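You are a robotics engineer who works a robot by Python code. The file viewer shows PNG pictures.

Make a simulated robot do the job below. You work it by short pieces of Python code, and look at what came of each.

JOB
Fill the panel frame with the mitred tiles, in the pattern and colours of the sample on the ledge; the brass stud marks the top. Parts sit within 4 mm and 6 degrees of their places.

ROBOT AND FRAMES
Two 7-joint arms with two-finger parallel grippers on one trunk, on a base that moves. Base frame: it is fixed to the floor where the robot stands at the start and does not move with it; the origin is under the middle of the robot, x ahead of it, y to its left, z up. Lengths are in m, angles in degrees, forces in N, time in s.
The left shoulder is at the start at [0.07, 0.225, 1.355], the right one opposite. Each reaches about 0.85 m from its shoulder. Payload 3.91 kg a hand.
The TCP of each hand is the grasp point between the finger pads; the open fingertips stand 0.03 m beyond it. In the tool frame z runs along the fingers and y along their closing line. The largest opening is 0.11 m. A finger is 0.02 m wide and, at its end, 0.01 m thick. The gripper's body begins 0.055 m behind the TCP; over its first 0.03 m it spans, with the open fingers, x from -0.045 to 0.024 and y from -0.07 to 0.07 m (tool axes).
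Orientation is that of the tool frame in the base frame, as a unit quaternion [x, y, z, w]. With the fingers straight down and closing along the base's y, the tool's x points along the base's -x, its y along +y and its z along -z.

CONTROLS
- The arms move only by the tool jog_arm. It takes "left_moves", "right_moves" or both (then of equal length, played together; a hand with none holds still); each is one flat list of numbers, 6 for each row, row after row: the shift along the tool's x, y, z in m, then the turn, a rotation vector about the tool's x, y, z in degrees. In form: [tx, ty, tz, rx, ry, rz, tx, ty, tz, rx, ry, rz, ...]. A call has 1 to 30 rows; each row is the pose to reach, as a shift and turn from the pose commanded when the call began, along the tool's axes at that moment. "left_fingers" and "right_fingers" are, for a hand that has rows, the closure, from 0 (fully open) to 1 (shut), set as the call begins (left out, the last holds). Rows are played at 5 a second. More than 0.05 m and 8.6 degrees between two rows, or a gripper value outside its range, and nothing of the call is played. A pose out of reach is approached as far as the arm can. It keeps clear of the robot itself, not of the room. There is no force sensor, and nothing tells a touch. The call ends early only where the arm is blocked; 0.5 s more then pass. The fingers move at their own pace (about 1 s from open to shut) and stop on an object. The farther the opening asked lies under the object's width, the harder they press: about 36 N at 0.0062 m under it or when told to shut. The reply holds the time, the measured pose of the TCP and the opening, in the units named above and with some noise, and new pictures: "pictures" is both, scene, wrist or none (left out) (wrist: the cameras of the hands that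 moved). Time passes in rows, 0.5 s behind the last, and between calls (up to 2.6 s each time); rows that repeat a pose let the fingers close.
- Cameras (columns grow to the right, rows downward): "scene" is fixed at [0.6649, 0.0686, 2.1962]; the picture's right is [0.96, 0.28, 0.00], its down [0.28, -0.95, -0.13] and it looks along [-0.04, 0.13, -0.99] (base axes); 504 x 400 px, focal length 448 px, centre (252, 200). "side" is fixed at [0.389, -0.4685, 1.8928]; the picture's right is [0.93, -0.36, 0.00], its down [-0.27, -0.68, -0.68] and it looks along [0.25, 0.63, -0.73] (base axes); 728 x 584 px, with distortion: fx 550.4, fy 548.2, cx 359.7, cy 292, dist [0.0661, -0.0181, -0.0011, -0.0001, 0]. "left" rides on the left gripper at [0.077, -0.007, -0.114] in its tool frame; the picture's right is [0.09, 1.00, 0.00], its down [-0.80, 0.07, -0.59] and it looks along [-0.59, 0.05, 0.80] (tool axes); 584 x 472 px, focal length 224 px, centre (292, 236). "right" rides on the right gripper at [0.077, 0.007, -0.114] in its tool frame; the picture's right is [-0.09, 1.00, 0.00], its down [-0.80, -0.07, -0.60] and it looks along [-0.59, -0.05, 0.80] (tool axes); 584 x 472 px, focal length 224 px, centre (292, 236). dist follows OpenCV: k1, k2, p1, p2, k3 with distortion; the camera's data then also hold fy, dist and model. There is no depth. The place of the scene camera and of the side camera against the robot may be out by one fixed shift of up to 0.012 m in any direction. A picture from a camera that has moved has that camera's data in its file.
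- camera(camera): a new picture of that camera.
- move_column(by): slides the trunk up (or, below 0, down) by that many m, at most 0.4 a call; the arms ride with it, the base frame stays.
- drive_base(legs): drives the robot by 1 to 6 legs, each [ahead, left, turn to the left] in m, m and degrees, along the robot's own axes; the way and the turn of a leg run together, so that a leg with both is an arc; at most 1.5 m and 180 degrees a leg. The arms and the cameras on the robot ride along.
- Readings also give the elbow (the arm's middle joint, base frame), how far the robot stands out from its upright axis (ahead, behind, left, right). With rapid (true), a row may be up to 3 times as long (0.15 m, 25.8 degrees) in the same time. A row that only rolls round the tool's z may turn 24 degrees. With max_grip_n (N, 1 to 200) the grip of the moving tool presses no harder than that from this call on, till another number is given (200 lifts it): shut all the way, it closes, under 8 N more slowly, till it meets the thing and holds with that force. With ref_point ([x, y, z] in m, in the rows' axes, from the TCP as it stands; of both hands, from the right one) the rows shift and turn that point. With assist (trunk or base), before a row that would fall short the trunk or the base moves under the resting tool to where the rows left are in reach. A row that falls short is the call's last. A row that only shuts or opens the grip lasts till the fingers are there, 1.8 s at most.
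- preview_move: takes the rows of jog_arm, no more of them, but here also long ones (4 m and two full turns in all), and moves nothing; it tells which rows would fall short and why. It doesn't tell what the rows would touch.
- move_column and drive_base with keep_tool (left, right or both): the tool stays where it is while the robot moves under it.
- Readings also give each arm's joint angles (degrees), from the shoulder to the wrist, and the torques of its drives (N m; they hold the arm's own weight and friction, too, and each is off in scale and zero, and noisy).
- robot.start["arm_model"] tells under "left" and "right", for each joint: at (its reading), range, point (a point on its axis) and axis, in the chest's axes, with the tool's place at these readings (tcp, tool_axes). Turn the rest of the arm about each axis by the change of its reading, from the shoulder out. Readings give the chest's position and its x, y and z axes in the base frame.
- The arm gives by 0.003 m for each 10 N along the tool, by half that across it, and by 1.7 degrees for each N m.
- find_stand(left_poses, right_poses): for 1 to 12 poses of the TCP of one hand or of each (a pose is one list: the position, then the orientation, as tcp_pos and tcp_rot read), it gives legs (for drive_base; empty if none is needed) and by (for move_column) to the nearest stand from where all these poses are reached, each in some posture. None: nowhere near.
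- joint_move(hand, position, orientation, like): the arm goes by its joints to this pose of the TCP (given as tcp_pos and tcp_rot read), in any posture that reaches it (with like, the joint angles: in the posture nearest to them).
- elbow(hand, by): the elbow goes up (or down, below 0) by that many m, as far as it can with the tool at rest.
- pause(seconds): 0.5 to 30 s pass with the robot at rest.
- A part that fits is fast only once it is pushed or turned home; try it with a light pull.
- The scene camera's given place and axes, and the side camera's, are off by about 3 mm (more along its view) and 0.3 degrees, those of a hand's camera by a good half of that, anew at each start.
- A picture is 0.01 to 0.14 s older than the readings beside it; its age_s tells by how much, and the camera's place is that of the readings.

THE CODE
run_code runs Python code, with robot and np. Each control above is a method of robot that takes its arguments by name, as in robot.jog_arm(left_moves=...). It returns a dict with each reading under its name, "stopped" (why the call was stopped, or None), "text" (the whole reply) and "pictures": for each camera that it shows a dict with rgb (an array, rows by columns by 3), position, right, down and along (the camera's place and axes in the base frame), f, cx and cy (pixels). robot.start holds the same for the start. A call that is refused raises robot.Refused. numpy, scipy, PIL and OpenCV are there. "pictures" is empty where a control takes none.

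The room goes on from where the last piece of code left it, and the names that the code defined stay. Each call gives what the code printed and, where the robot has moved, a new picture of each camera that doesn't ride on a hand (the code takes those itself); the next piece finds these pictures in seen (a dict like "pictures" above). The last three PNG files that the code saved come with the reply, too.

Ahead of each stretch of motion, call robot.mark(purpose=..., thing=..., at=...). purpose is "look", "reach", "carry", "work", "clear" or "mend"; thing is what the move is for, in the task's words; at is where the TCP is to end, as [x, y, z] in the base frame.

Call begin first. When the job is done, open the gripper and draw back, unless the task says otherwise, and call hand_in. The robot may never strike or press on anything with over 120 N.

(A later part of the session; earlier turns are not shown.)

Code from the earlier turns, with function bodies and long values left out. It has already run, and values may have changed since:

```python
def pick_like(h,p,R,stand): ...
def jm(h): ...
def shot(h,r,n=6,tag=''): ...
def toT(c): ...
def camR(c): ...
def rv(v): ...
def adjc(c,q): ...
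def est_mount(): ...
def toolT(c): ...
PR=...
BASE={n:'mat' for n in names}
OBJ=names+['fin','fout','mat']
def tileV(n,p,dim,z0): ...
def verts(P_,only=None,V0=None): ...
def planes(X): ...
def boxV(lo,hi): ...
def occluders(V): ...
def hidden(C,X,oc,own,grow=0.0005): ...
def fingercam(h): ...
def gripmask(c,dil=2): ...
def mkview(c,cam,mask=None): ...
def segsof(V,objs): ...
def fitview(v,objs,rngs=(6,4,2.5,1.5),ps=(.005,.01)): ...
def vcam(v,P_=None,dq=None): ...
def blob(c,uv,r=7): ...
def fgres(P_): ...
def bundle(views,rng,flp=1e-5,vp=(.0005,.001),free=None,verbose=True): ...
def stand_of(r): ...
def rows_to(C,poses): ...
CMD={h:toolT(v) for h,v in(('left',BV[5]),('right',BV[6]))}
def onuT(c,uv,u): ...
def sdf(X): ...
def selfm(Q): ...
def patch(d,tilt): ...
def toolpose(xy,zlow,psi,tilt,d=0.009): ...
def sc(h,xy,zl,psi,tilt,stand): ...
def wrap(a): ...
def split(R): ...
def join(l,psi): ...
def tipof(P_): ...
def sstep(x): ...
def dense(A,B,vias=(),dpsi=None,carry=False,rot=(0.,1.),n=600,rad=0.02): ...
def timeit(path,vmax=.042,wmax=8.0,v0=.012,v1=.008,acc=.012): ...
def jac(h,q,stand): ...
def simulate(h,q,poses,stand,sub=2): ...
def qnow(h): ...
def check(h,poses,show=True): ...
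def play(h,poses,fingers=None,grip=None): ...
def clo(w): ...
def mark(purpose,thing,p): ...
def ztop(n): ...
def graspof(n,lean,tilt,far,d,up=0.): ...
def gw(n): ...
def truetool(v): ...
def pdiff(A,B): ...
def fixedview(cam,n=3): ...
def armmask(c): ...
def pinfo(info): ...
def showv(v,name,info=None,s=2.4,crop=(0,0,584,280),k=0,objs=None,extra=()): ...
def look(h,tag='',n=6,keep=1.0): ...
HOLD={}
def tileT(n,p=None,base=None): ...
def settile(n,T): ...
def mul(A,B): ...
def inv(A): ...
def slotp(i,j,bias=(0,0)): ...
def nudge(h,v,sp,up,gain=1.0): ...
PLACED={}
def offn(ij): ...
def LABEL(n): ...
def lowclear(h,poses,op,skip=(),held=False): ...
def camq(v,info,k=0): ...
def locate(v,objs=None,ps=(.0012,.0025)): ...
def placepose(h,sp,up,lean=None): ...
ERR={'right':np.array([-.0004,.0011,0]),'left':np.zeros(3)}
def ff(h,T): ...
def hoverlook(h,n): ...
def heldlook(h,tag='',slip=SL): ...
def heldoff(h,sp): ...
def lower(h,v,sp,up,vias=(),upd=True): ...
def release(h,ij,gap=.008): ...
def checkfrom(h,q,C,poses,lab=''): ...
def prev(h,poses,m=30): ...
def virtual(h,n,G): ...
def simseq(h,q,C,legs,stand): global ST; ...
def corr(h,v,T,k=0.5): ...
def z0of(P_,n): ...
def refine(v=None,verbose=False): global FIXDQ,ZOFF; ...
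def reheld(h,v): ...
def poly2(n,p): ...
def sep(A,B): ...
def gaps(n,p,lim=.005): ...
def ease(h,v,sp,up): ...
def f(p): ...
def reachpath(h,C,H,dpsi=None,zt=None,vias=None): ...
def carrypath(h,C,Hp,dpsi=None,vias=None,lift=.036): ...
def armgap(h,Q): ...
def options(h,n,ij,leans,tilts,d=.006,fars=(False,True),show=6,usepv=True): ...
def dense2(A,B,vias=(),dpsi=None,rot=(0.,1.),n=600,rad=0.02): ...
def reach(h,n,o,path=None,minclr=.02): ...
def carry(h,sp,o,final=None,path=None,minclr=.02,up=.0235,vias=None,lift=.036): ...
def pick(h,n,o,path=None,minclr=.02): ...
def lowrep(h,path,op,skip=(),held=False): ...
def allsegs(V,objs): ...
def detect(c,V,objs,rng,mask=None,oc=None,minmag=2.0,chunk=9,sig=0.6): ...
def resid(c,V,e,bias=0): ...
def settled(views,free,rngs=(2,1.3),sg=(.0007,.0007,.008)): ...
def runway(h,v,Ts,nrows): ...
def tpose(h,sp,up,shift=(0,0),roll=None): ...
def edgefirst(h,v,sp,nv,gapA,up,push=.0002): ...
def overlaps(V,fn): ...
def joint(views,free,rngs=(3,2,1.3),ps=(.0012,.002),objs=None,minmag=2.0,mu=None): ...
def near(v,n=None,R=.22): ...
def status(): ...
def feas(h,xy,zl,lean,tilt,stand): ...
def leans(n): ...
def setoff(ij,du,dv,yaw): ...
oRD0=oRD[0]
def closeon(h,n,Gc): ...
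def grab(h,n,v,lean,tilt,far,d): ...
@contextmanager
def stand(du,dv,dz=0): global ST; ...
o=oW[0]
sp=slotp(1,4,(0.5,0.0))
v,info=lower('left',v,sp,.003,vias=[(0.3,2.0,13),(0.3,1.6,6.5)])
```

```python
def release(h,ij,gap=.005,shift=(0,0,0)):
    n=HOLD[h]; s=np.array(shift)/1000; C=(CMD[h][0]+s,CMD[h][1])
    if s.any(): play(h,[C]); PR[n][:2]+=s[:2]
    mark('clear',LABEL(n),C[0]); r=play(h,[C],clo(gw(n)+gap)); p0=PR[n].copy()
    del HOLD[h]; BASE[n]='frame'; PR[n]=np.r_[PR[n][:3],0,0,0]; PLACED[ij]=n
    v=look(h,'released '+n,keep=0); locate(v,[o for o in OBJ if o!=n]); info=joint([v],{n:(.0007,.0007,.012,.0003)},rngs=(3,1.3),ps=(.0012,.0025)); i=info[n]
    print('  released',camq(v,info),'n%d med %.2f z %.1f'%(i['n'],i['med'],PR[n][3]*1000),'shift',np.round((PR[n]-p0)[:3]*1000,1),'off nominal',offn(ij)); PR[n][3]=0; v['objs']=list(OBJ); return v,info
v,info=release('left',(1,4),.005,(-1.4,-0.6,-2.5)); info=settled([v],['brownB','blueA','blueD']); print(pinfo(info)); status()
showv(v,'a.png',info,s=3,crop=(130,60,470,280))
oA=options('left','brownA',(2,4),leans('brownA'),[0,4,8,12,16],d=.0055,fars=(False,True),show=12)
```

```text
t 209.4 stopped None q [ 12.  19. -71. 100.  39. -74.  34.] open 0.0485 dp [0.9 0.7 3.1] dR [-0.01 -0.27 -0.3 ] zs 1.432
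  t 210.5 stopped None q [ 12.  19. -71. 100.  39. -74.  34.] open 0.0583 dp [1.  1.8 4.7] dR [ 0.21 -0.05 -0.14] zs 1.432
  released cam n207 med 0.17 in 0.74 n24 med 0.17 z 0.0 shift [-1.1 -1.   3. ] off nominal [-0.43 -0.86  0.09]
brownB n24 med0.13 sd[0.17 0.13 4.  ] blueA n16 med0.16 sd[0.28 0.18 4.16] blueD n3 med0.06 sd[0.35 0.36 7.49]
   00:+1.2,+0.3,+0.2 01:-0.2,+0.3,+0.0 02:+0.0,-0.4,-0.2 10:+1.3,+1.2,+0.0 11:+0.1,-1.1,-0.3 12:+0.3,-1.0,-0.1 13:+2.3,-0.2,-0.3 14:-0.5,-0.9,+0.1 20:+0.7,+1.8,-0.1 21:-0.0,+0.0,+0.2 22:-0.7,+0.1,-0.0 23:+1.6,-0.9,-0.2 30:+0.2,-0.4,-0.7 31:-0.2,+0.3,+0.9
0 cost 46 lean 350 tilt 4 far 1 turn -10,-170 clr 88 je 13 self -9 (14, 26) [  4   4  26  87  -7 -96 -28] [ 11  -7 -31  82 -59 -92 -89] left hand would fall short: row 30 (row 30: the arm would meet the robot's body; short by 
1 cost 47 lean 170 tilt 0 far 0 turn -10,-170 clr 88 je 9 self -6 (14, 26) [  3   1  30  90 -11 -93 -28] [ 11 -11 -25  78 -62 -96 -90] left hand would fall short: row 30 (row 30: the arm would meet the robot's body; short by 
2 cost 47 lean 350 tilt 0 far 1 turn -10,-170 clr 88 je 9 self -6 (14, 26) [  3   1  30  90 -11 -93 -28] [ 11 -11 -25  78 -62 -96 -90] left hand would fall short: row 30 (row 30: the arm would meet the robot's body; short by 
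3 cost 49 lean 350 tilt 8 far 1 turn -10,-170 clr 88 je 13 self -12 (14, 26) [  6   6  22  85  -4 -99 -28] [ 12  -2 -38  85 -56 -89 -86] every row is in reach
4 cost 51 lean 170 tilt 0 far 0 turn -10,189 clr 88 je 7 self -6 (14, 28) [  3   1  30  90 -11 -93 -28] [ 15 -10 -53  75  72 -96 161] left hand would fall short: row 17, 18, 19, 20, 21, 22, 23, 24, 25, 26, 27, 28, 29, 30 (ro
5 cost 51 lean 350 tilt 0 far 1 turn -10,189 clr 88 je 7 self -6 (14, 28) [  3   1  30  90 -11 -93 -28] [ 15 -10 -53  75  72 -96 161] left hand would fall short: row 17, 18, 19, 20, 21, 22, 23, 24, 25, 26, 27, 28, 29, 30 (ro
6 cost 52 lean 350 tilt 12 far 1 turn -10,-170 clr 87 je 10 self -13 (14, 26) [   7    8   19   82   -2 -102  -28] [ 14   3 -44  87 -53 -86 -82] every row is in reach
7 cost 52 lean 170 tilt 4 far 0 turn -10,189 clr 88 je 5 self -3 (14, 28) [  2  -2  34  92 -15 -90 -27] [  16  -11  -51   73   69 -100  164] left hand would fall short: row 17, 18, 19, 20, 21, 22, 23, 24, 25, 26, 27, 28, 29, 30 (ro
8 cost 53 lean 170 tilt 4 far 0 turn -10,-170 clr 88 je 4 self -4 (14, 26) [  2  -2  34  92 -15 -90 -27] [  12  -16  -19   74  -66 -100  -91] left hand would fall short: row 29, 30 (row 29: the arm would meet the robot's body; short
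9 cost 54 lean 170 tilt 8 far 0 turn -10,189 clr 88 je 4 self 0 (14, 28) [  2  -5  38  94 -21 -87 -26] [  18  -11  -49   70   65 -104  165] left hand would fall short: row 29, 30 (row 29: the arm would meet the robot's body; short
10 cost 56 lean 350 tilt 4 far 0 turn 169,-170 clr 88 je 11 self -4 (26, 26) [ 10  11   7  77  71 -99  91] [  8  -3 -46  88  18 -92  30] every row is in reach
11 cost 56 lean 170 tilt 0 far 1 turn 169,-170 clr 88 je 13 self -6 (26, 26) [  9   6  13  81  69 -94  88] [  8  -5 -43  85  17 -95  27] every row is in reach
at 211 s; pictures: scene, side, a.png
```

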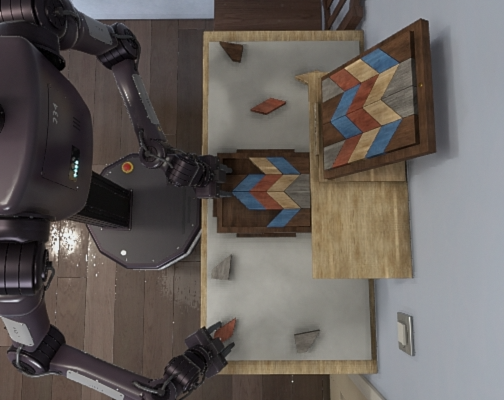

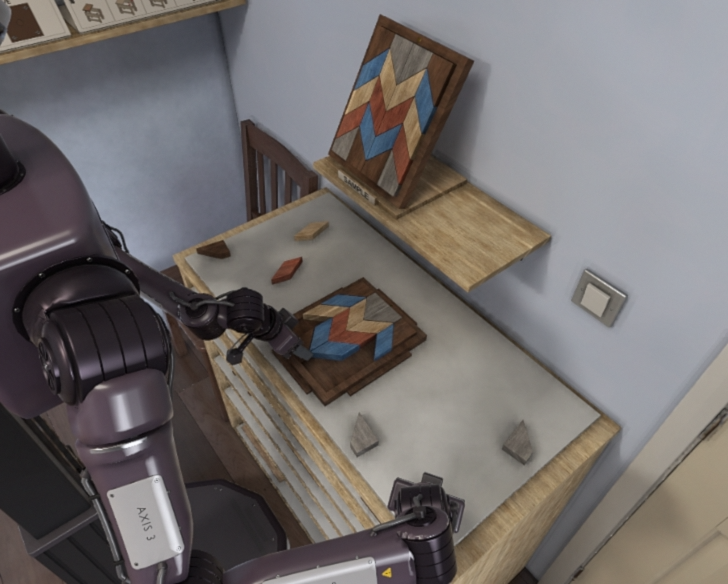

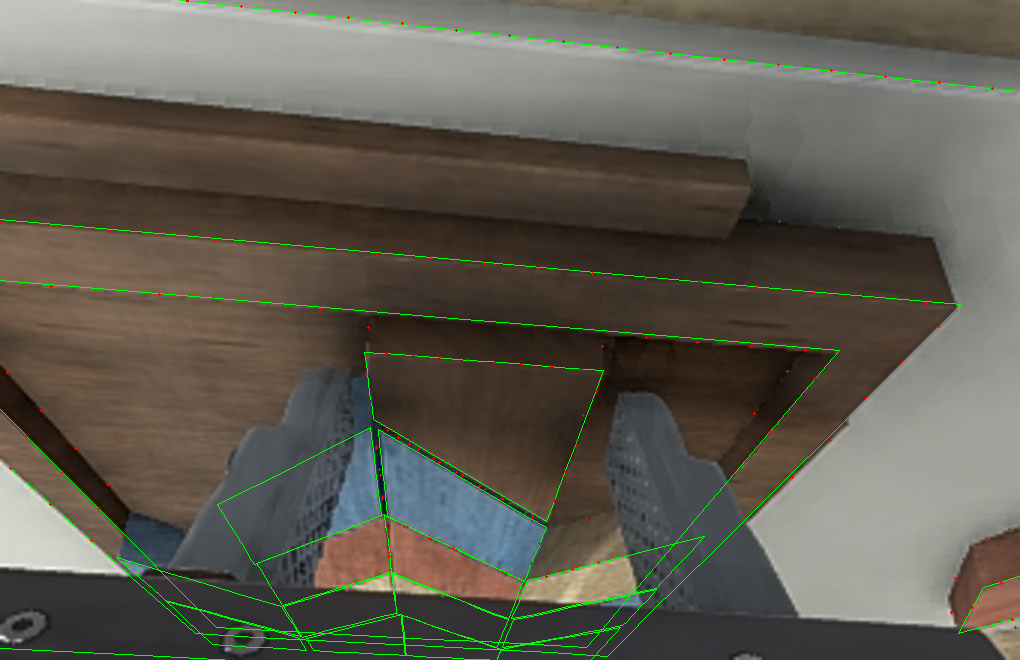

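```python
with stand(0,-.06):
    options('left','mapleD',(3,2),leans('mapleD')[1:],[28,31,34],d=.0055,fars=(False,),show=3)
oMD=dict(lean=leans('mapleD')[1],tilt=30,far=False,d=.0055,dp=None,g=225,ep=None)
H=graspof('mapleD',oMD['lean'],30,False,.0055,up=.0165); path=reachpath('left',CMD['left'],ff('left',H)); Q,c,ok=check('left',timeit(path)); print(np.round(c*1000)); print(lowrep('left',path[:80],.058), lowrep('left',path[72:],.055))
print([(round(g*1000,1),k) for g,k in lowclear('left',[(p+ERR['left'],R) for p,R in path[:80:6]],.058)])
```

```text
0 cost 34 lean 195 tilt 28 far 0 turn 14,29 clr 29 je 12 self 8 (15, 15) [ 24  11   8  57  -8 -55  13] [ 31 -11 -67  56  48 -87  60] every row is in reach
1 cost 36 lean 195 tilt 31 far 0 turn 14,29 clr 40 je 11 self 7 (15, 15) [ 22  12   7  60  -8 -52  15] [ 32 -12 -70  53  52 -86  59] every row is in reach
2 cost 38 lean 195 tilt 34 far 0 turn 14,29 clr 51 je 9 self 6 (15, 15) [ 20  14   4  61  -8 -49  18] [ 32 -14 -73  50  57 -85  57] every row is in reach
left 14 rows; sim end [ 21.  10.  -0.  66.  -3. -58.  18.] err 0.0001 clr min 56 end 63 jm 31 self 15 | every row is in reach
[ 99. 113. 112. 111. 110. 109. 108.  93.  82.  71.  59.  56.  60.  63.]
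  low gap 4.1 mm to brownB at 14%
  low gap 11.0 mm to mapleD at 100%
0.004111011963008004 0.01100000000000001
[(np.float64(4.1), np.str_('brownB')), (np.float64(3.9), np.str_('brownB')), (np.float64(4.1), np.str_('brownB')), (np.float64(8.4), np.str_('brownB')), (np.float64(12.7), np.str_('brownB')), (np.float64(16.6), np.str_('brownB')), (np.float64(19.4), np.str_('brownB')), (np.float64(20.7), np.str_('brownB')), (np.float64(20.9), np.str_('brownB')), (np.float64(20.8), np.str_('brownB')), (np.float64(20.7), np.str_('brownB')), (np.float64(20.6), np.str_('brownB')), (np.float64(20.5), np.str_('brownB')), (np.float64(20.4), np.str_('brownB'))]
at 211 s; pictures: scene, side
```

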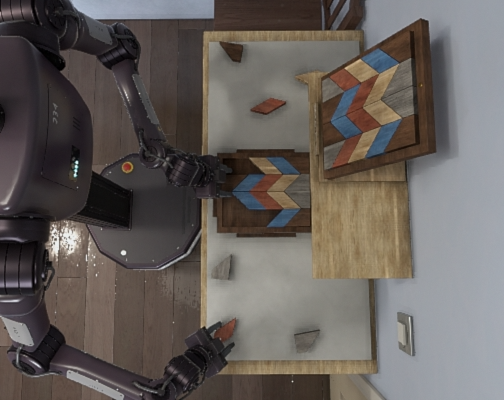

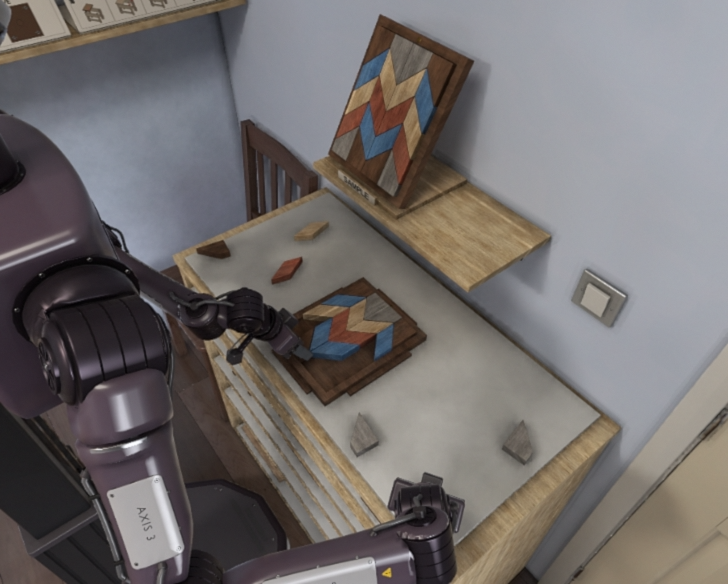

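```python
mark('reach',LABEL('mapleD'),H[0]); play('left',timeit(path)); vL,info,good=hoverlook('left','mapleD'); print(good); showv(vL,'b.png',info,s=1.6)
v,info,good=hoverlook('right','redD'); assert good
o=oRD0; v,info=grab('right','redD',v,o['lean'],o['tilt'],o['far'],o['d']); showv(v,'a.png',info,s=1.6)
print({k:gaps('redD',slotp(0,3,k),.006) for k in[(0,0),(-6.5,3.2),(0,0.3)]})
```

```text
t 213.8 stopped None q [ 21.   9.   1.  66.  -2. -58.  16.] open 0.0543 dp [0.9 1.3 2.8] dR [ 0.03  0.13 -0.34] zs 1.4314
  hover cam n54 med 0.17 in 0.81 cam n54 med 0.14 in 0.87 mapleD n41 med 0.22 moved [-0.3  0.5  3.1] true-cmd (array([0.2 , 1.66, 3.36]), array([-0.07,  0.19, -0.2 ]))
True
  hover cam n152 med 0.12 in 0.86 cam n154 med 0.13 in 0.85 redD n38 med 0.09 moved [-0.  -0.  -0.1] true-cmd (array([1.17, 1.95, 0.16]), array([0.22, 0.07, 0.08]))
  t 214.9 stopped None q [-18.  34.  25.  89. -68. -26.  20.] open 0.0552 dp [0.4 3.  1.3] dR [-0.01  0.33  0.05] zs 1.4314
  at cam n146 med 0.13 in 0.85 n38 med 0.10 moved [ 0.2 -0.   0.5] true-G (array([ 0.35, -0.89, -0.24]), array([-0.2 ,  0.15,  0.01]))
  t 216.6 stopped None q [-18.  34.  25.  89. -68. -27.  20.] open 0.0337 dp [1.  3.3 1.4] dR [-0.11  0.21  0.02] zs 1.4315
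  closed redD n30 med0.07 sd[0.12 0.12 2.46 0.12 2.64 2.38] in tool [ 9.2  0.2 34.3] depth 5.7
{(0, 0): {'left': 0.99, (1, 2): 2.66, (1, 3): 1.22, (0, 2): 0.68, (1, 4): 2.65}, (-6.5, 3.2): {'left': -2.21, (1, 3): 4.42, (0, 2): 3.05, (1, 4): 4.97}, (0, 0.3): {'left': 0.69, (1, 2): 2.88, (1, 3): 1.52, (0, 2): 0.47, (1, 4): 2.86}}
at 217 s; pictures: scene, side, b.png, a.png
```

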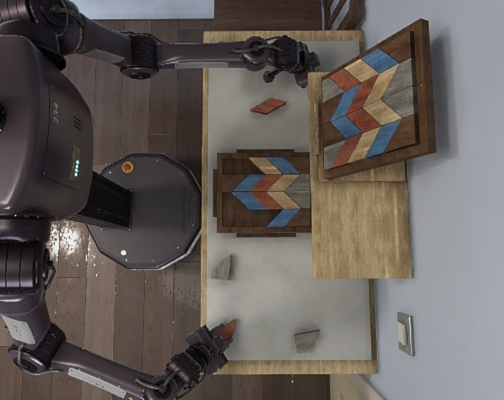

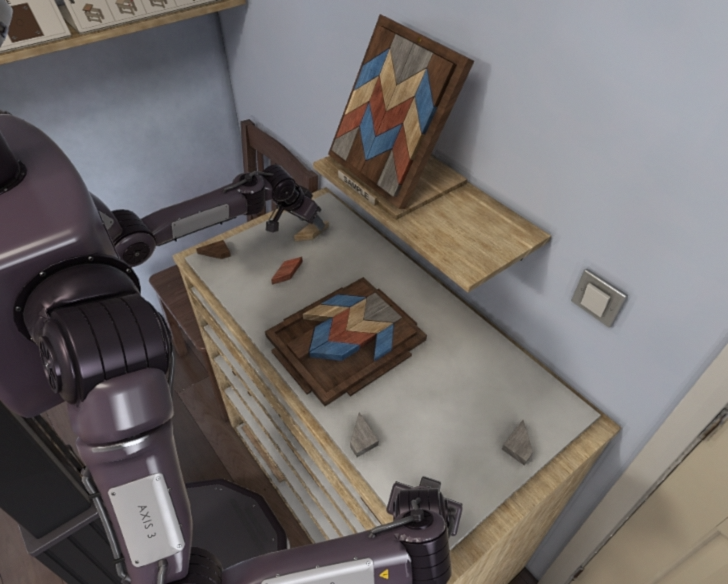

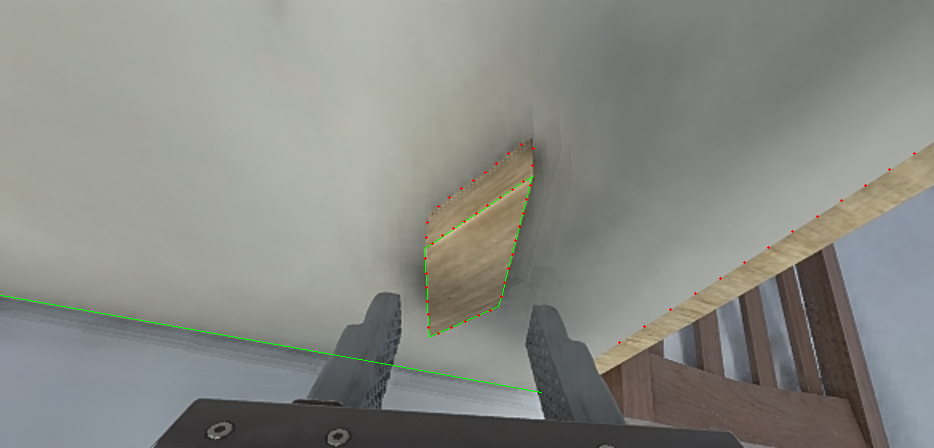

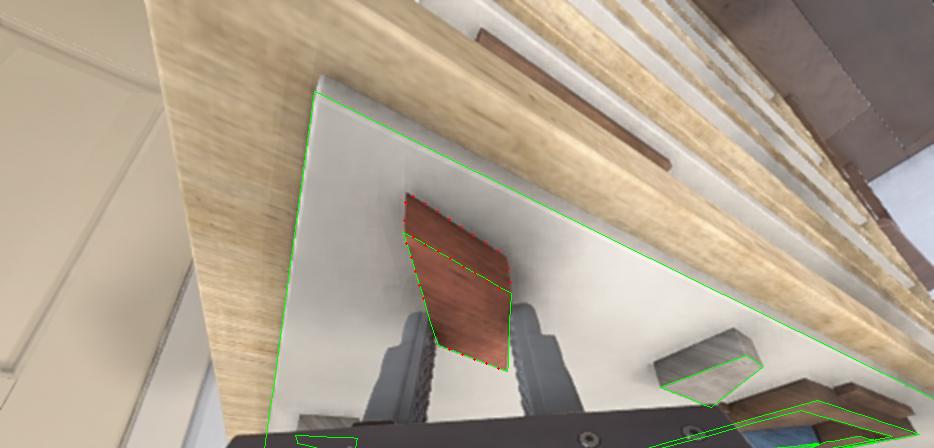

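```python
ERR['right']=np.array([-.0003,.003,-.0002]); sp=slotp(0,3,(-5,1.6)); v,info=carry('right',sp,o,final=slotp(0,3))
info=settled([v],['blueA','mapleB','brownB','redC']); print(pinfo(info)); status(); reheld('right',v); print(heldoff('right',sp),gaps('redD',PR['redD'],.006))
showv(v,'a.png',info,s=3,crop=(130,60,470,280))
```

```text
right 16 rows; sim end [ 31.  -3. -77.  71.  37. -98.  78.] err 0.0002 clr min 91 end 113 jm 11 self 12 | every row is in reach
  low gap 4.4 mm to mapleB at 100%
  arm gap 0.062 every row is in reach
  t 220.8 stopped None q [ 31.  -3. -76.  72.  35. -98.  80.] open 0.0337 dp [0.5 2.7 0.4] dR [-0.1   0.2  -0.06] zs 1.4325
  held cam n179 med 0.24 in 0.72 | n30 med 0.27 slip [-0.3  0.2  0.5  0.1  1.5 -4. ] true-cmd [-0.18  3.53  0.15]
  off [-0.37  0.61  0.02 23.94 -0.04  0.  ] {'left': -1.22, (1, 3): 3.44, (0, 2): 2.93, (1, 4): 3.99}
blueA n9 med0.17 sd[0.55 0.47 7.49] mapleB n6 med0.24 sd[0.55 0.23 6.67] brownB n30 med0.16 sd[0.11 0.15 3.84] redC n1 med0.30 sd[0.7  0.12 8.  ]
   00:+1.2,+0.3,+0.2 01:-0.2,+0.3,+0.0 02:+0.4,-0.5,-0.2 10:+1.3,+1.2,+0.0 11:+0.1,-1.1,-0.3 12:+0.3,-1.0,-0.1 13:+1.8,-0.3,-0.3 14:-0.5,-1.4,+0.4 20:+0.7,+1.8,-0.1 21:-0.0,+0.0,+0.2 22:-0.7,+0.1,-0.0 23:+1.6,-0.9,-0.2 30:+0.2,-0.4,-0.7 31:-0.2,+0.3,+0.9
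[-0.32  0.58  0.02 24.08 -0.    0.05] {'left': -1.19, (1, 3): 3.58, (0, 2): 3.07, (1, 4): 4.19}
at 221 s; pictures: scene, side, a.png
```

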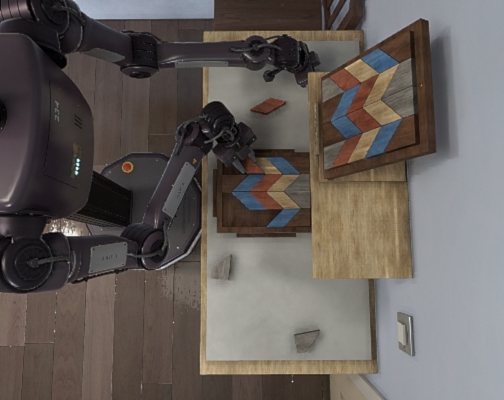

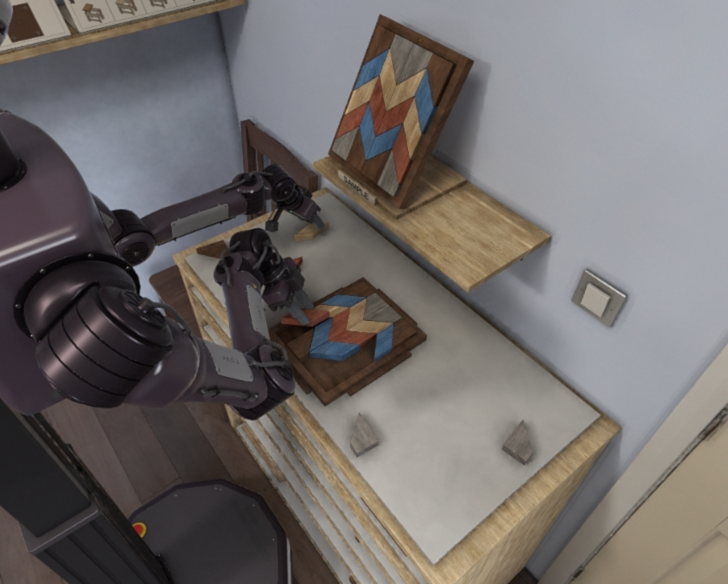

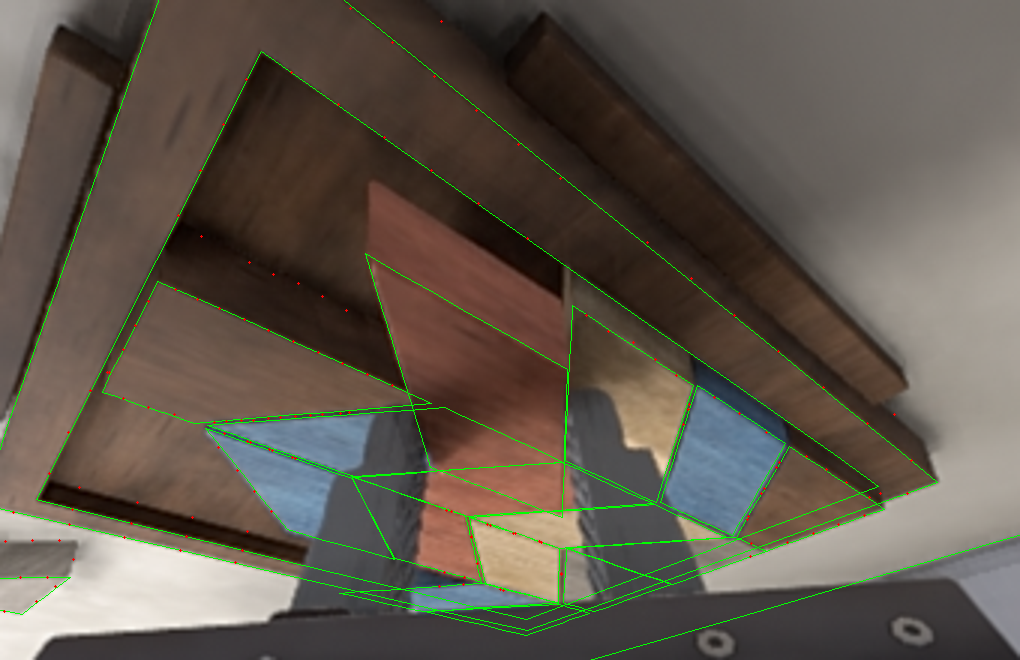

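```python
sp=slotp(0,3,(1.0,-0.3)); v,info=lower('right',v,sp,.0085,vias=[(-5.5,1.8,14.5),(-1.5,0,12.5)])
info=settled([v],['blueA','mapleB','brownB']); print(pinfo(info)); status(); reheld('right',v); print(heldoff('right',sp),gaps('redD',PR['redD'],.005))
showv(v,'a.png',info,s=3,crop=(130,60,470,280))
```

```text
t 222.2 stopped None q [ 30.  -4. -74.  68.  34. -94.  80.] open 0.0337 dp [0.8 3.  0.5] dR [-0.1   0.24 -0.04] zs 1.4325
  held cam n187 med 0.29 in 0.62 | n29 med 0.22 slip [-0.  -0.  -0.3 -0.   3.4  2.5] true-cmd [-0.33  3.54  0.35]
  off [-0.21  0.29 -0.05  8.55  0.19  0.22]
blueA n10 med0.14 sd[0.48 0.42 4.6 ] mapleB n6 med0.25 sd[0.58 0.23 6.33] brownB n30 med0.20 sd[0.1  0.16 3.46]
   00:+1.2,+0.3,+0.2 01:-0.2,+0.3,+0.0 02:+0.7,-0.5,-0.2 10:+1.3,+1.2,+0.0 11:+0.1,-1.1,-0.3 12:+0.3,-1.0,-0.1 13:+1.6,-0.7,-0.3 14:-0.5,-1.1,+0.4 20:+0.7,+1.8,-0.1 21:-0.0,+0.0,+0.2 22:-0.7,+0.1,-0.0 23:+1.6,-0.9,-0.2 30:+0.2,-0.4,-0.7 31:-0.2,+0.3,+0.9
[-0.21  0.24 -0.06  8.38  0.11  0.14] {'left': 1.0, (1, 2): 2.0, (1, 3): 1.7, (0, 2): 0.63, (1, 4): 3.13}
at 222 s; pictures: scene, side, a.png
```

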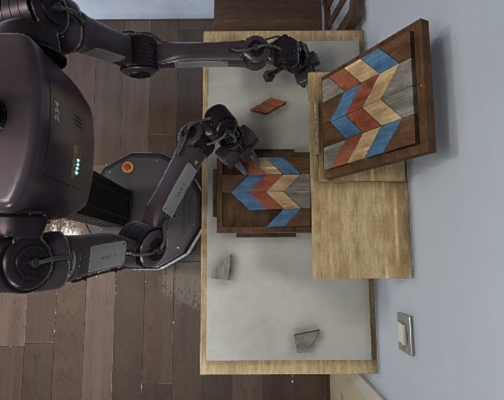

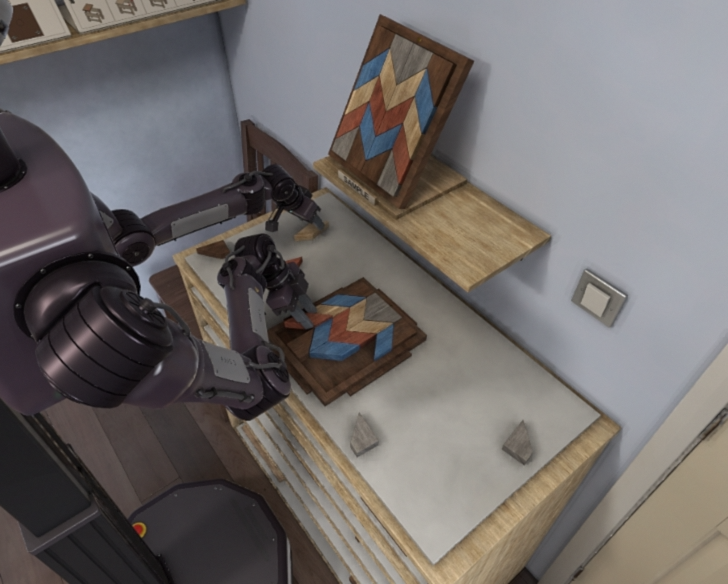

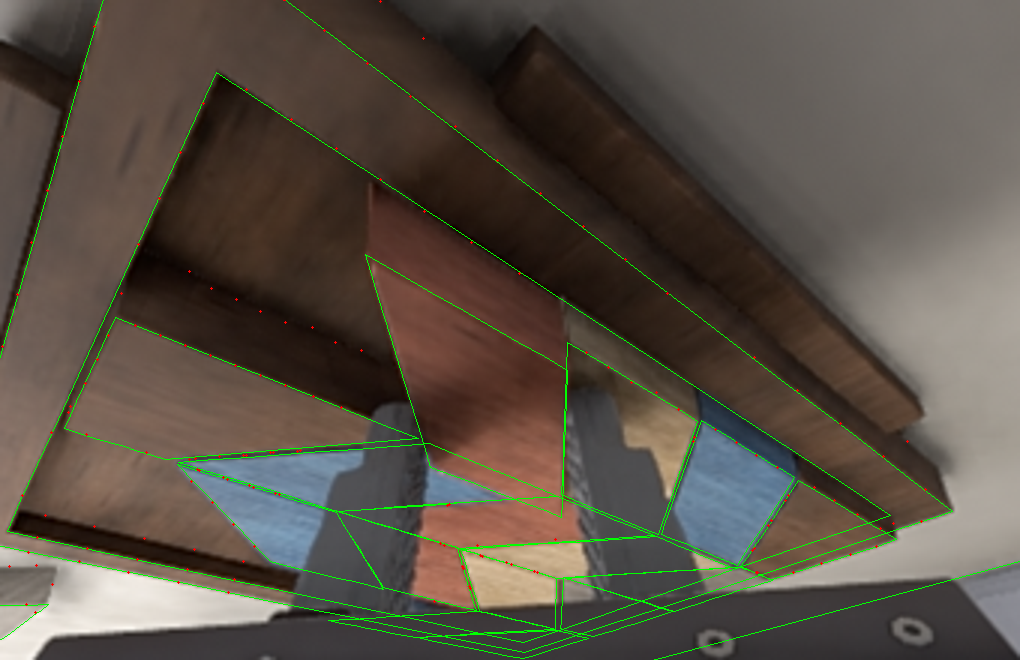

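```python
v,info=release('right',(0,3),.005); info=settled([v],['blueA','mapleB','brownB','redD']); print(pinfo(info)); status()
showv(v,'a.png',info,s=3,crop=(130,60,470,280))
oGD=options('right','greyD',(0,4),leans('greyD'),[0,6,12,20,28],d=.0055,fars=(False,True),show=12)
```

```text
t 223.0 stopped None q [ 30.  -4. -74.  68.  34. -94.  80.] open 0.0396 dp [1.1 3.1 0.8] dR [-0.2   0.3  -0.07] zs 1.4325
  released cam n211 med 0.23 in 0.73 n25 med 0.17 z 0.1 shift [  0.6  -1.1 -14.3] off nominal [ 1.39 -1.18 -0.88]
blueA n14 med0.09 sd[0.34 0.11 4.45] mapleB n10 med0.17 sd[0.42 0.21 6.4 ] brownB n28 med0.16 sd[0.1  0.16 3.88] redD n25 med0.09 sd[0.15 0.15 2.65]
   00:+1.2,+0.3,+0.2 01:-0.2,+0.3,+0.0 02:+0.1,-0.5,-0.1 03:+1.5,-1.4,-0.9 10:+1.3,+1.2,+0.0 11:+0.1,-1.1,-0.3 12:+0.3,-1.0,-0.1 13:+1.4,-0.9,-0.3 14:-0.3,-1.1,+0.3 20:+0.7,+1.8,-0.1 21:-0.0,+0.0,+0.2 22:-0.7,+0.1,-0.0 23:+1.6,-0.9,-0.2 30:+0.2,-0.4,-0.7 31:-0.2,+0.3,+0.9
0 cost 36 lean 83 tilt 0 far 0 turn -51,-83 clr 88 je 4 self 10 (12, 15) [ -8   5  -8 102  53 -95  53] [ 16 -12 -53  72  78 -96 155] right hand would fall short: row 28, 29 (row 28: the arm would meet the robot's body; shor
1 cost 36 lean 263 tilt 0 far 1 turn -51,-83 clr 88 je 4 self 10 (12, 15) [ -8   5  -8 102  53 -95  53] [ 16 -12 -53  72  78 -96 155] right hand would fall short: row 28, 29 (row 28: the arm would meet the robot's body; shor
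2 cost 37 lean 83 tilt 6 far 0 turn -51,-83 clr 88 je 7 self 17 (12, 15) [ -6  13 -19 101  57 -96  59] [  19  -13  -52   68   74 -102  157] right hand would fall short: row 27, 28, 29 (row 27: the arm would meet the robot's body; 
3 cost 40 lean 263 tilt 0 far 0 turn 128,-83 clr 88 je 16 self -6 (21, 15) [-11  -5  14 104 -32 -93 -67] [  8  -6 -42  85  11 -95  31] right hand would fall short: row 23, 25, 26, 27, 28, 29, 30 (row 23: the arm would meet th
4 cost 40 lean 83 tilt 0 far 1 turn 128,-83 clr 88 je 16 self -6 (21, 15) [-11  -5  14 104 -32 -93 -67] [  8  -6 -42  85  11 -95  31] right hand would fall short: row 23, 25, 26, 27, 28, 29, 30 (row 23: the arm would meet th
5 cost 42 lean 263 tilt 6 far 0 turn 128,-83 clr 88 je 8 self -1 (21, 15) [ -8 -13  24 104 -36 -94 -74] [  8  -2 -48  89  11 -91  36] every row is in reach
6 cost 43 lean 263 tilt 12 far 1 turn -51,-83 clr 87 je 3 self 0 (13, 15) [ -7  -9  10 102  43 -97  42] [  8 -10 -54  82  74 -80 159] every row is in reach
7 cost 43 lean 263 tilt 6 far 1 turn -51,-83 clr 88 je 2 self 4 (13, 15) [ -8  -2   1 102  48 -95  47] [ 12 -12 -54  77  78 -88 156] every row is in reach
8 cost 44 lean 83 tilt 12 far 0 turn -51,-83 clr 87 je 2 self 24 (12, 15) [ -2  21 -30  99  61 -99  67] [  19  -13  -46   68   58 -105  168] right hand would fall short: row 27, 28, 29 (row 27: the arm would meet the robot's body; 
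9 cost 44 lean 83 tilt 6 far 1 turn 128,-83 clr 88 je 13 self -12 (21, 15) [-11   3   5 104 -28 -94 -60] [  9 -10 -38  81  12 -99  26] right hand would fall short: row 11, 12, 13, 14, 15, 16, 17, 18, 19, 20, 21, 22, 23, 24, 2
10 cost 50 lean 263 tilt 20 far 1 turn -51,-83 clr 84 je 2 self -4 (14, 15) [  -3  -16   22  101   37 -100   37] [ -6 -21 -43  86  71 -56 147] right hand would fall short: row 19, 20, 21, 22, 23, 24, 25, 26, 27, 28, 29, 30 (row 19: t
11 cost 52 lean 83 tilt 12 far 1 turn 128,-83 clr 87 je 9 self -17 (21, 15) [-10  10  -4 104 -25 -96 -54] [  12  -13  -35   76   15 -103   22] right hand would fall short: row 11, 12, 13, 14, 15, 16, 17, 18, 19, 20, 21, 22, 23, 24, 2
at 223 s; pictures: scene, side, a.png
```

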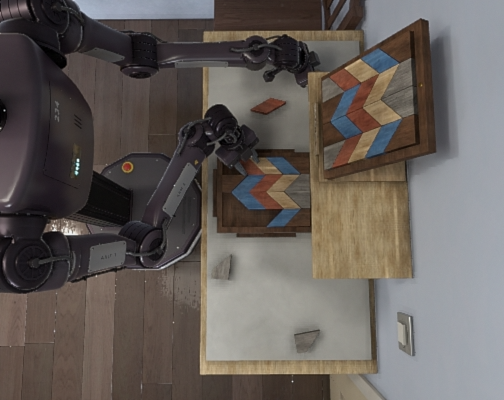

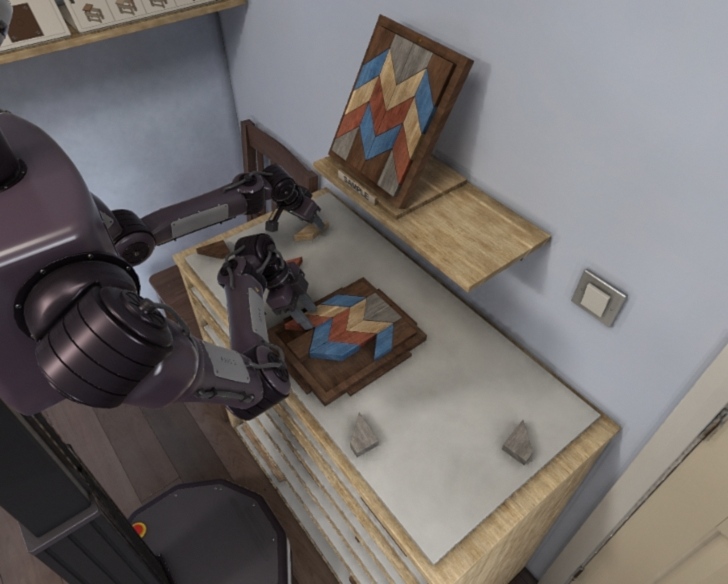

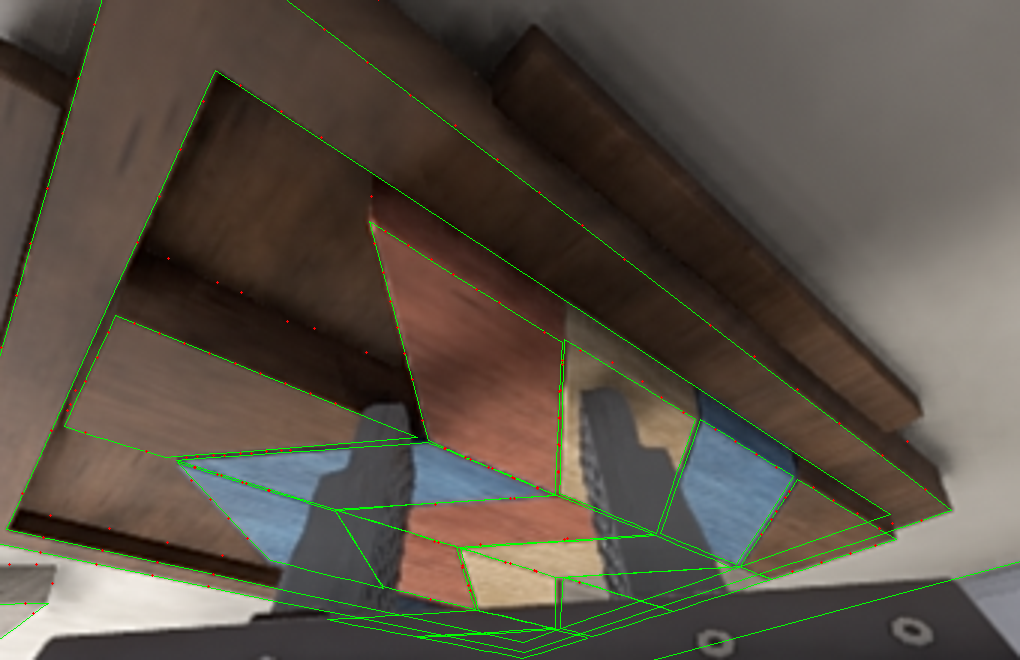

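```python
def spare(h,n,o,offs=((0,.012,0),(-.012,0,0),(0,0,.012),(.012,0,0),(-.01,.01,0))):
    P=o['poses']; out=[]
    for d in offs:
        d=np.array(d); ps=P[:-1]+[(P[-2][0]+d,P[-2][1]),(P[-1][0]+d,P[-1][1])]
        ps=[ps[i] for i in np.unique(np.linspace(0,len(ps)-3,28).round().astype(int))]+ps[-2:]
        t=robot.preview_move(**{h+'_moves':rows_to(CMD[h],ps).ravel().tolist()})['text']; out.append('ok' if t.startswith('every') else t[t.find('short:')+7:][:70])
    return out
oX=options('right','greyD',(0,4),leans('greyD')[1:],[6,9,12,15],d=.0055,fars=(False,True),show=8)
for i,o_ in enumerate(oX[:8]): print(i,spare('right','greyD',o_))
```

```text
0 cost 42 lean 263 tilt 6 far 0 turn 128,-83 clr 88 je 8 self -1 (21, 15) [ -8 -13  24 104 -36 -94 -74] [  8  -2 -48  89  11 -91  36] every row is in reach
1 cost 43 lean 263 tilt 12 far 1 turn -51,-83 clr 87 je 3 self 0 (13, 15) [ -7  -9  10 102  43 -97  42] [  8 -10 -54  82  74 -80 159] every row is in reach
2 cost 43 lean 263 tilt 6 far 1 turn -51,-83 clr 88 je 2 self 4 (13, 15) [ -8  -2   1 102  48 -95  47] [ 12 -12 -54  77  78 -88 156] every row is in reach
3 cost 43 lean 263 tilt 9 far 1 turn -51,-83 clr 88 je 2 self 2 (13, 15) [ -8  -6   6 102  45 -96  44] [ 10 -11 -54  79  76 -84 157] every row is in reach
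4 cost 48 lean 263 tilt 9 far 0 turn 128,-83 clr 88 je 4 self 0 (21, 15) [ -6 -16  29 103 -37 -95 -78] [  8   1 -51  90  13 -89  37] right hand would fall short: row 14 (row 14: the arm would meet the robot's body; short by
5 cost 52 lean 263 tilt 12 far 0 turn 128,-83 clr 87 je 2 self 0 (21, 15) [ -4 -19  33 103 -34 -96 -85] [  9   2 -56  90  29 -87  27] right hand would fall short: row 14 (row 14: the arm would meet the robot's body; short by
6 cost 53 lean 263 tilt 15 far 0 turn 128,-83 clr 86 je 2 self 0 (21, 15) [  -4  -20   31  104  -14  -96 -102] [  9   0 -60  88  51 -83   8] right hand would fall short: row 12, 29 (row 12: the arm would meet the robot's body; shor
0 ['ok', 'ok', 'ok', 'ok', 'ok']
1 ["row 30 (row 30: the arm would meet the robot's body; short by 0.016 m ", 'ok', 'ok', "row 30 (row 30: the arm would meet the robot's body; short by 0.014 m ", "row 30 (row 30: the arm would meet the robot's body; short by 0.006 m "]
2 ["row 29, 30 (row 29: the arm would meet the robot's body; short by 0.00", 'ok', 'ok', "row 29, 30 (row 29: the arm would meet the robot's body; short by 0.00", "row 30 (row 30: the arm would meet the robot's body; short by 0.015 m "]
3 ["row 29, 30 (row 29: the arm would meet the robot's body; short by 0.00", 'ok', 'ok', "row 30 (row 30: the arm would meet the robot's body; short by 0.016 m ", 'ok']
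4 ["row 14, 30 (row 14: the arm would meet the robot's body; short by 0.00", "row 14 (row 14: the arm would meet the robot's body; short by 0.008 m ", "row 14, 29 (row 14: the arm would meet the robot's body; short by 0.00", "row 14 (row 14: the arm would meet the robot's body; short by 0.008 m ", "row 14 (row 14: the arm would meet the robot's body; short by 0.008 m "]
5 ["row 13 (row 13: the arm would meet the robot's body; short by 0.014 m ", "row 13 (row 13: the arm would meet the robot's body; short by 0.014 m ", "row 13 (row 13: the arm would meet the robot's body; short by 0.014 m ", "row 13 (row 13: the arm would meet the robot's body; short by 0.014 m ", "row 13 (row 13: the arm would meet the robot's body; short by 0.014 m "]
6 ["row 12, 23 (row 12: the arm would meet the robot's body; short by 0.02", "row 12, 23 (row 12: the arm would meet the robot's body; short by 0.02", "row 12, 23 (row 12: the arm would meet the robot's body; short by 0.02", "row 12, 23 (row 12: the arm would meet the robot's body; short by 0.02", "row 12, 23 (row 12: the arm would meet the robot's body; short by 0.02"]
at 223 s; pictures: scene, side
```

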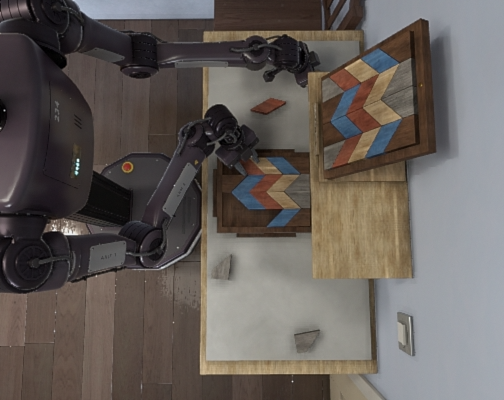

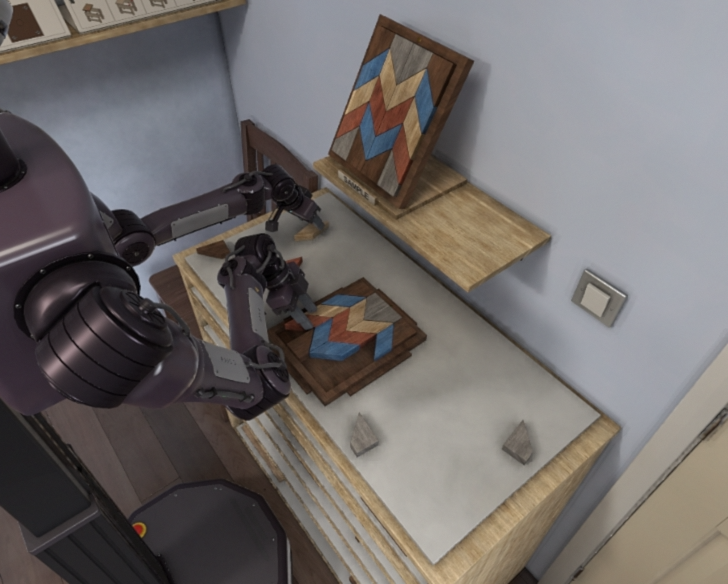

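```python
o=oX[0]; ERR['right']=np.array([0,.0028,-.0003]); v,info=reach('right','greyD',o); showv(v,'a.png',info,s=2)
```

```text
right 21 rows; sim end [ -7. -14.  25. 106. -36. -97. -76.] err 0.0001 clr min 105 end 105 jm 8 self -1 | every row is in reach
  low gap 9.1 mm to blueD at 34%
  arm gap 0.067 at grasp 50.6 mm to rim3
  t 228.9 stopped None q [-10. -10.  16. 108.  -7. -96. -94.] open 0.0649 dp [-0.3  3.3 -1.5] dR [0.21 0.08 0.08] zs 1.4318
  hover cam n43 med 0.20 in 0.74 cam n43 med 0.15 in 0.84 greyD n32 med 0.18 moved [-0.9 -0.1  1.2] true-cmd (array([-0.49,  2.77, -2.37]), array([0.28, 0.06, 0.06]))
at 229 s; pictures: scene, side, a.png
```

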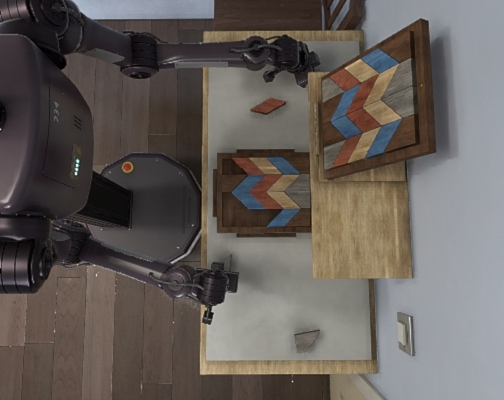

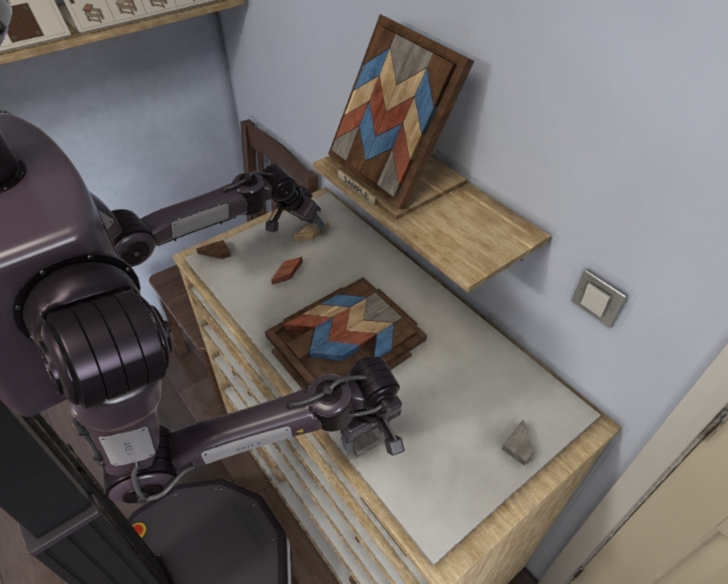

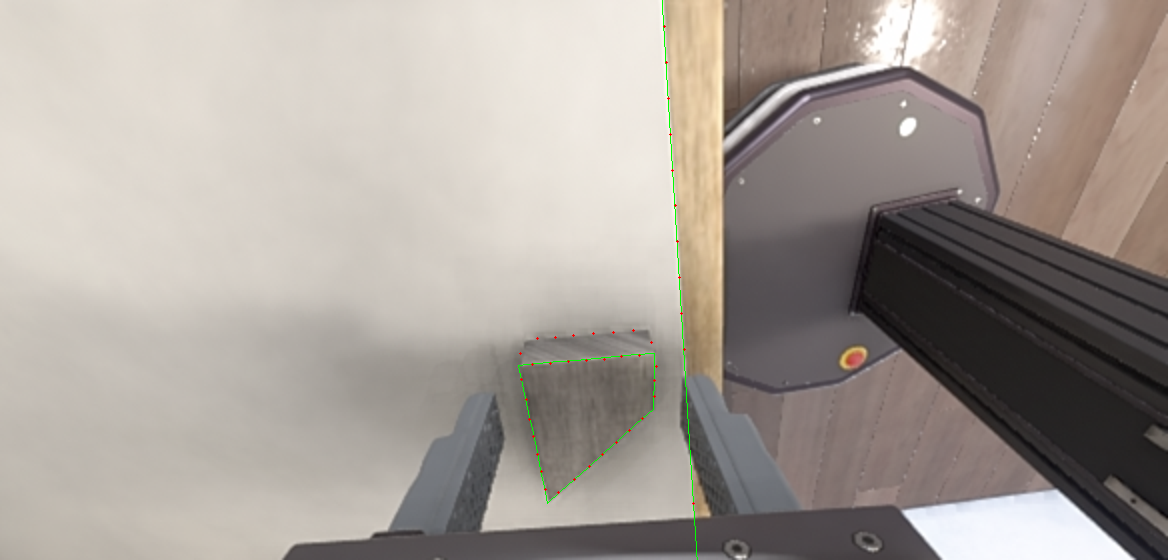

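```python
v,info=grab('right','greyD',v,o['lean'],o['tilt'],o['far'],o['d']); showv(v,'a.png',info,s=2)
print({k:gaps('greyD',slotp(0,4,k),.006) for k in[(0,0),(-4.5,2),(0.3,-0.4)]})
sp=slotp(0,4,(-4.5,1.8)); Hp=placepose('right',sp,.0235,o['g']); path=carrypath('right',CMD['right'],ff('right',Hp),o['ep']); print(prev('right',timeit(path)))
```

```text
t 229.8 stopped None q [-10.  -9.  16. 106.  -7. -94. -94.] open 0.0649 dp [ 0.4  1.8 -0.9] dR [-0.16  0.27  0.14] zs 1.4318
  at cam n44 med 0.16 in 0.91 n34 med 0.18 moved [-0.1  0.  -1.9] true-G (array([-0.25, -0.86, -0.07]), array([-0.25,  0.15, -0.08]))
  t 231.5 stopped None q [-11.  -9.  16. 106.  -7. -94. -94.] open 0.0486 dp [ 0.2  3.1 -1.5] dR [-0.25  0.2   0.13] zs 1.4318
  closed greyD n26 med0.26 sd[0.16 0.11 3.22 0.14 2.61 2.91] in tool [ 2.2  0.2 36.4] depth 3.7
{(0, 0): {'bot': 1.25, 'left': 0.99, (1, 3): 3.44, (1, 4): 1.8, (0, 3): 0.89}, (-4.5, 2): {'bot': -3.25, 'left': -1.01, (1, 4): 3.82, (0, 3): 2.74}, (0.3, -0.4): {'bot': 1.55, 'left': 1.39, (1, 3): 2.94, (1, 4): 1.4, (0, 3): 0.96}}
every row is in reach
at 232 s; pictures: scene, side, a.png
```

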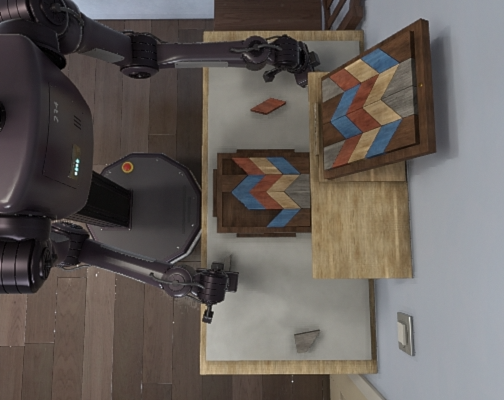

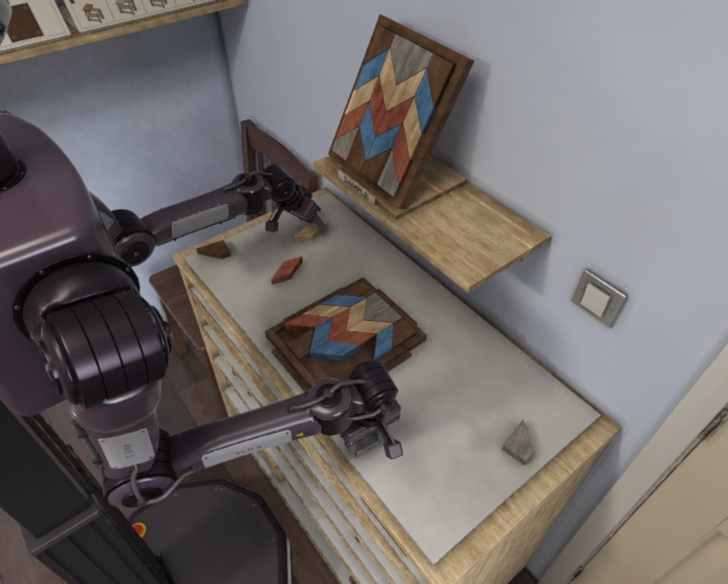

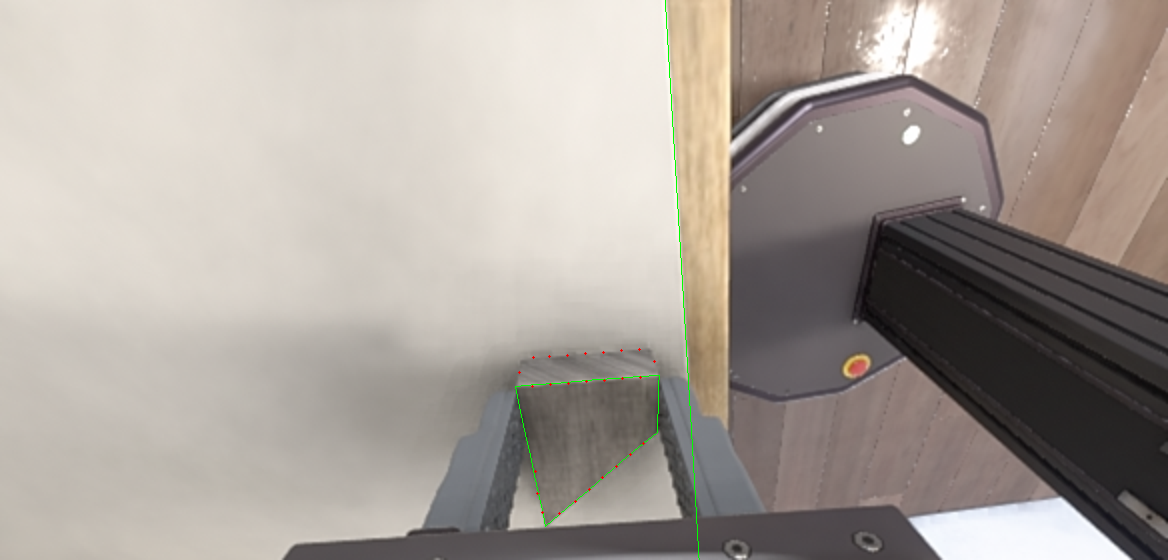

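```python
h='right'; n='greyD'; PR[n][3:]=0; Hk=HOLD.pop(h)
v=look(h,'closed '+n,keep=0); info=locate(v); info=joint([v],{n:(.001,.001,.01)},rngs=(2.5,1.2),ps=(.002,.003)); A=truetool(v); HOLD[h]=Hk
low=min((A[0]+A[1]@[x,0,.0298])[2] for x in(-.0097,.0097)); G2=mul(inv(A),tileT(n)); print(camq(v,info),pinfo(info),'in tool',np.round(G2[0]*1000,1),'depth %.1f'%((ztop(n)-low)*1000),pdiff(A,CMD[h]))
showv(v,'a.png',info,s=4,crop=(200,130,400,280))
```

```text
cam n37 med 0.15 in 0.78 greyD n26 med0.19 sd[0.2  0.9  3.73] in tool [ 2.5  0.  35.6] depth 4.5 (array([-0.96,  3.52, -1.42]), array([ 0.02, -0.05, -0.03]))
at 232 s; pictures: a.png
```

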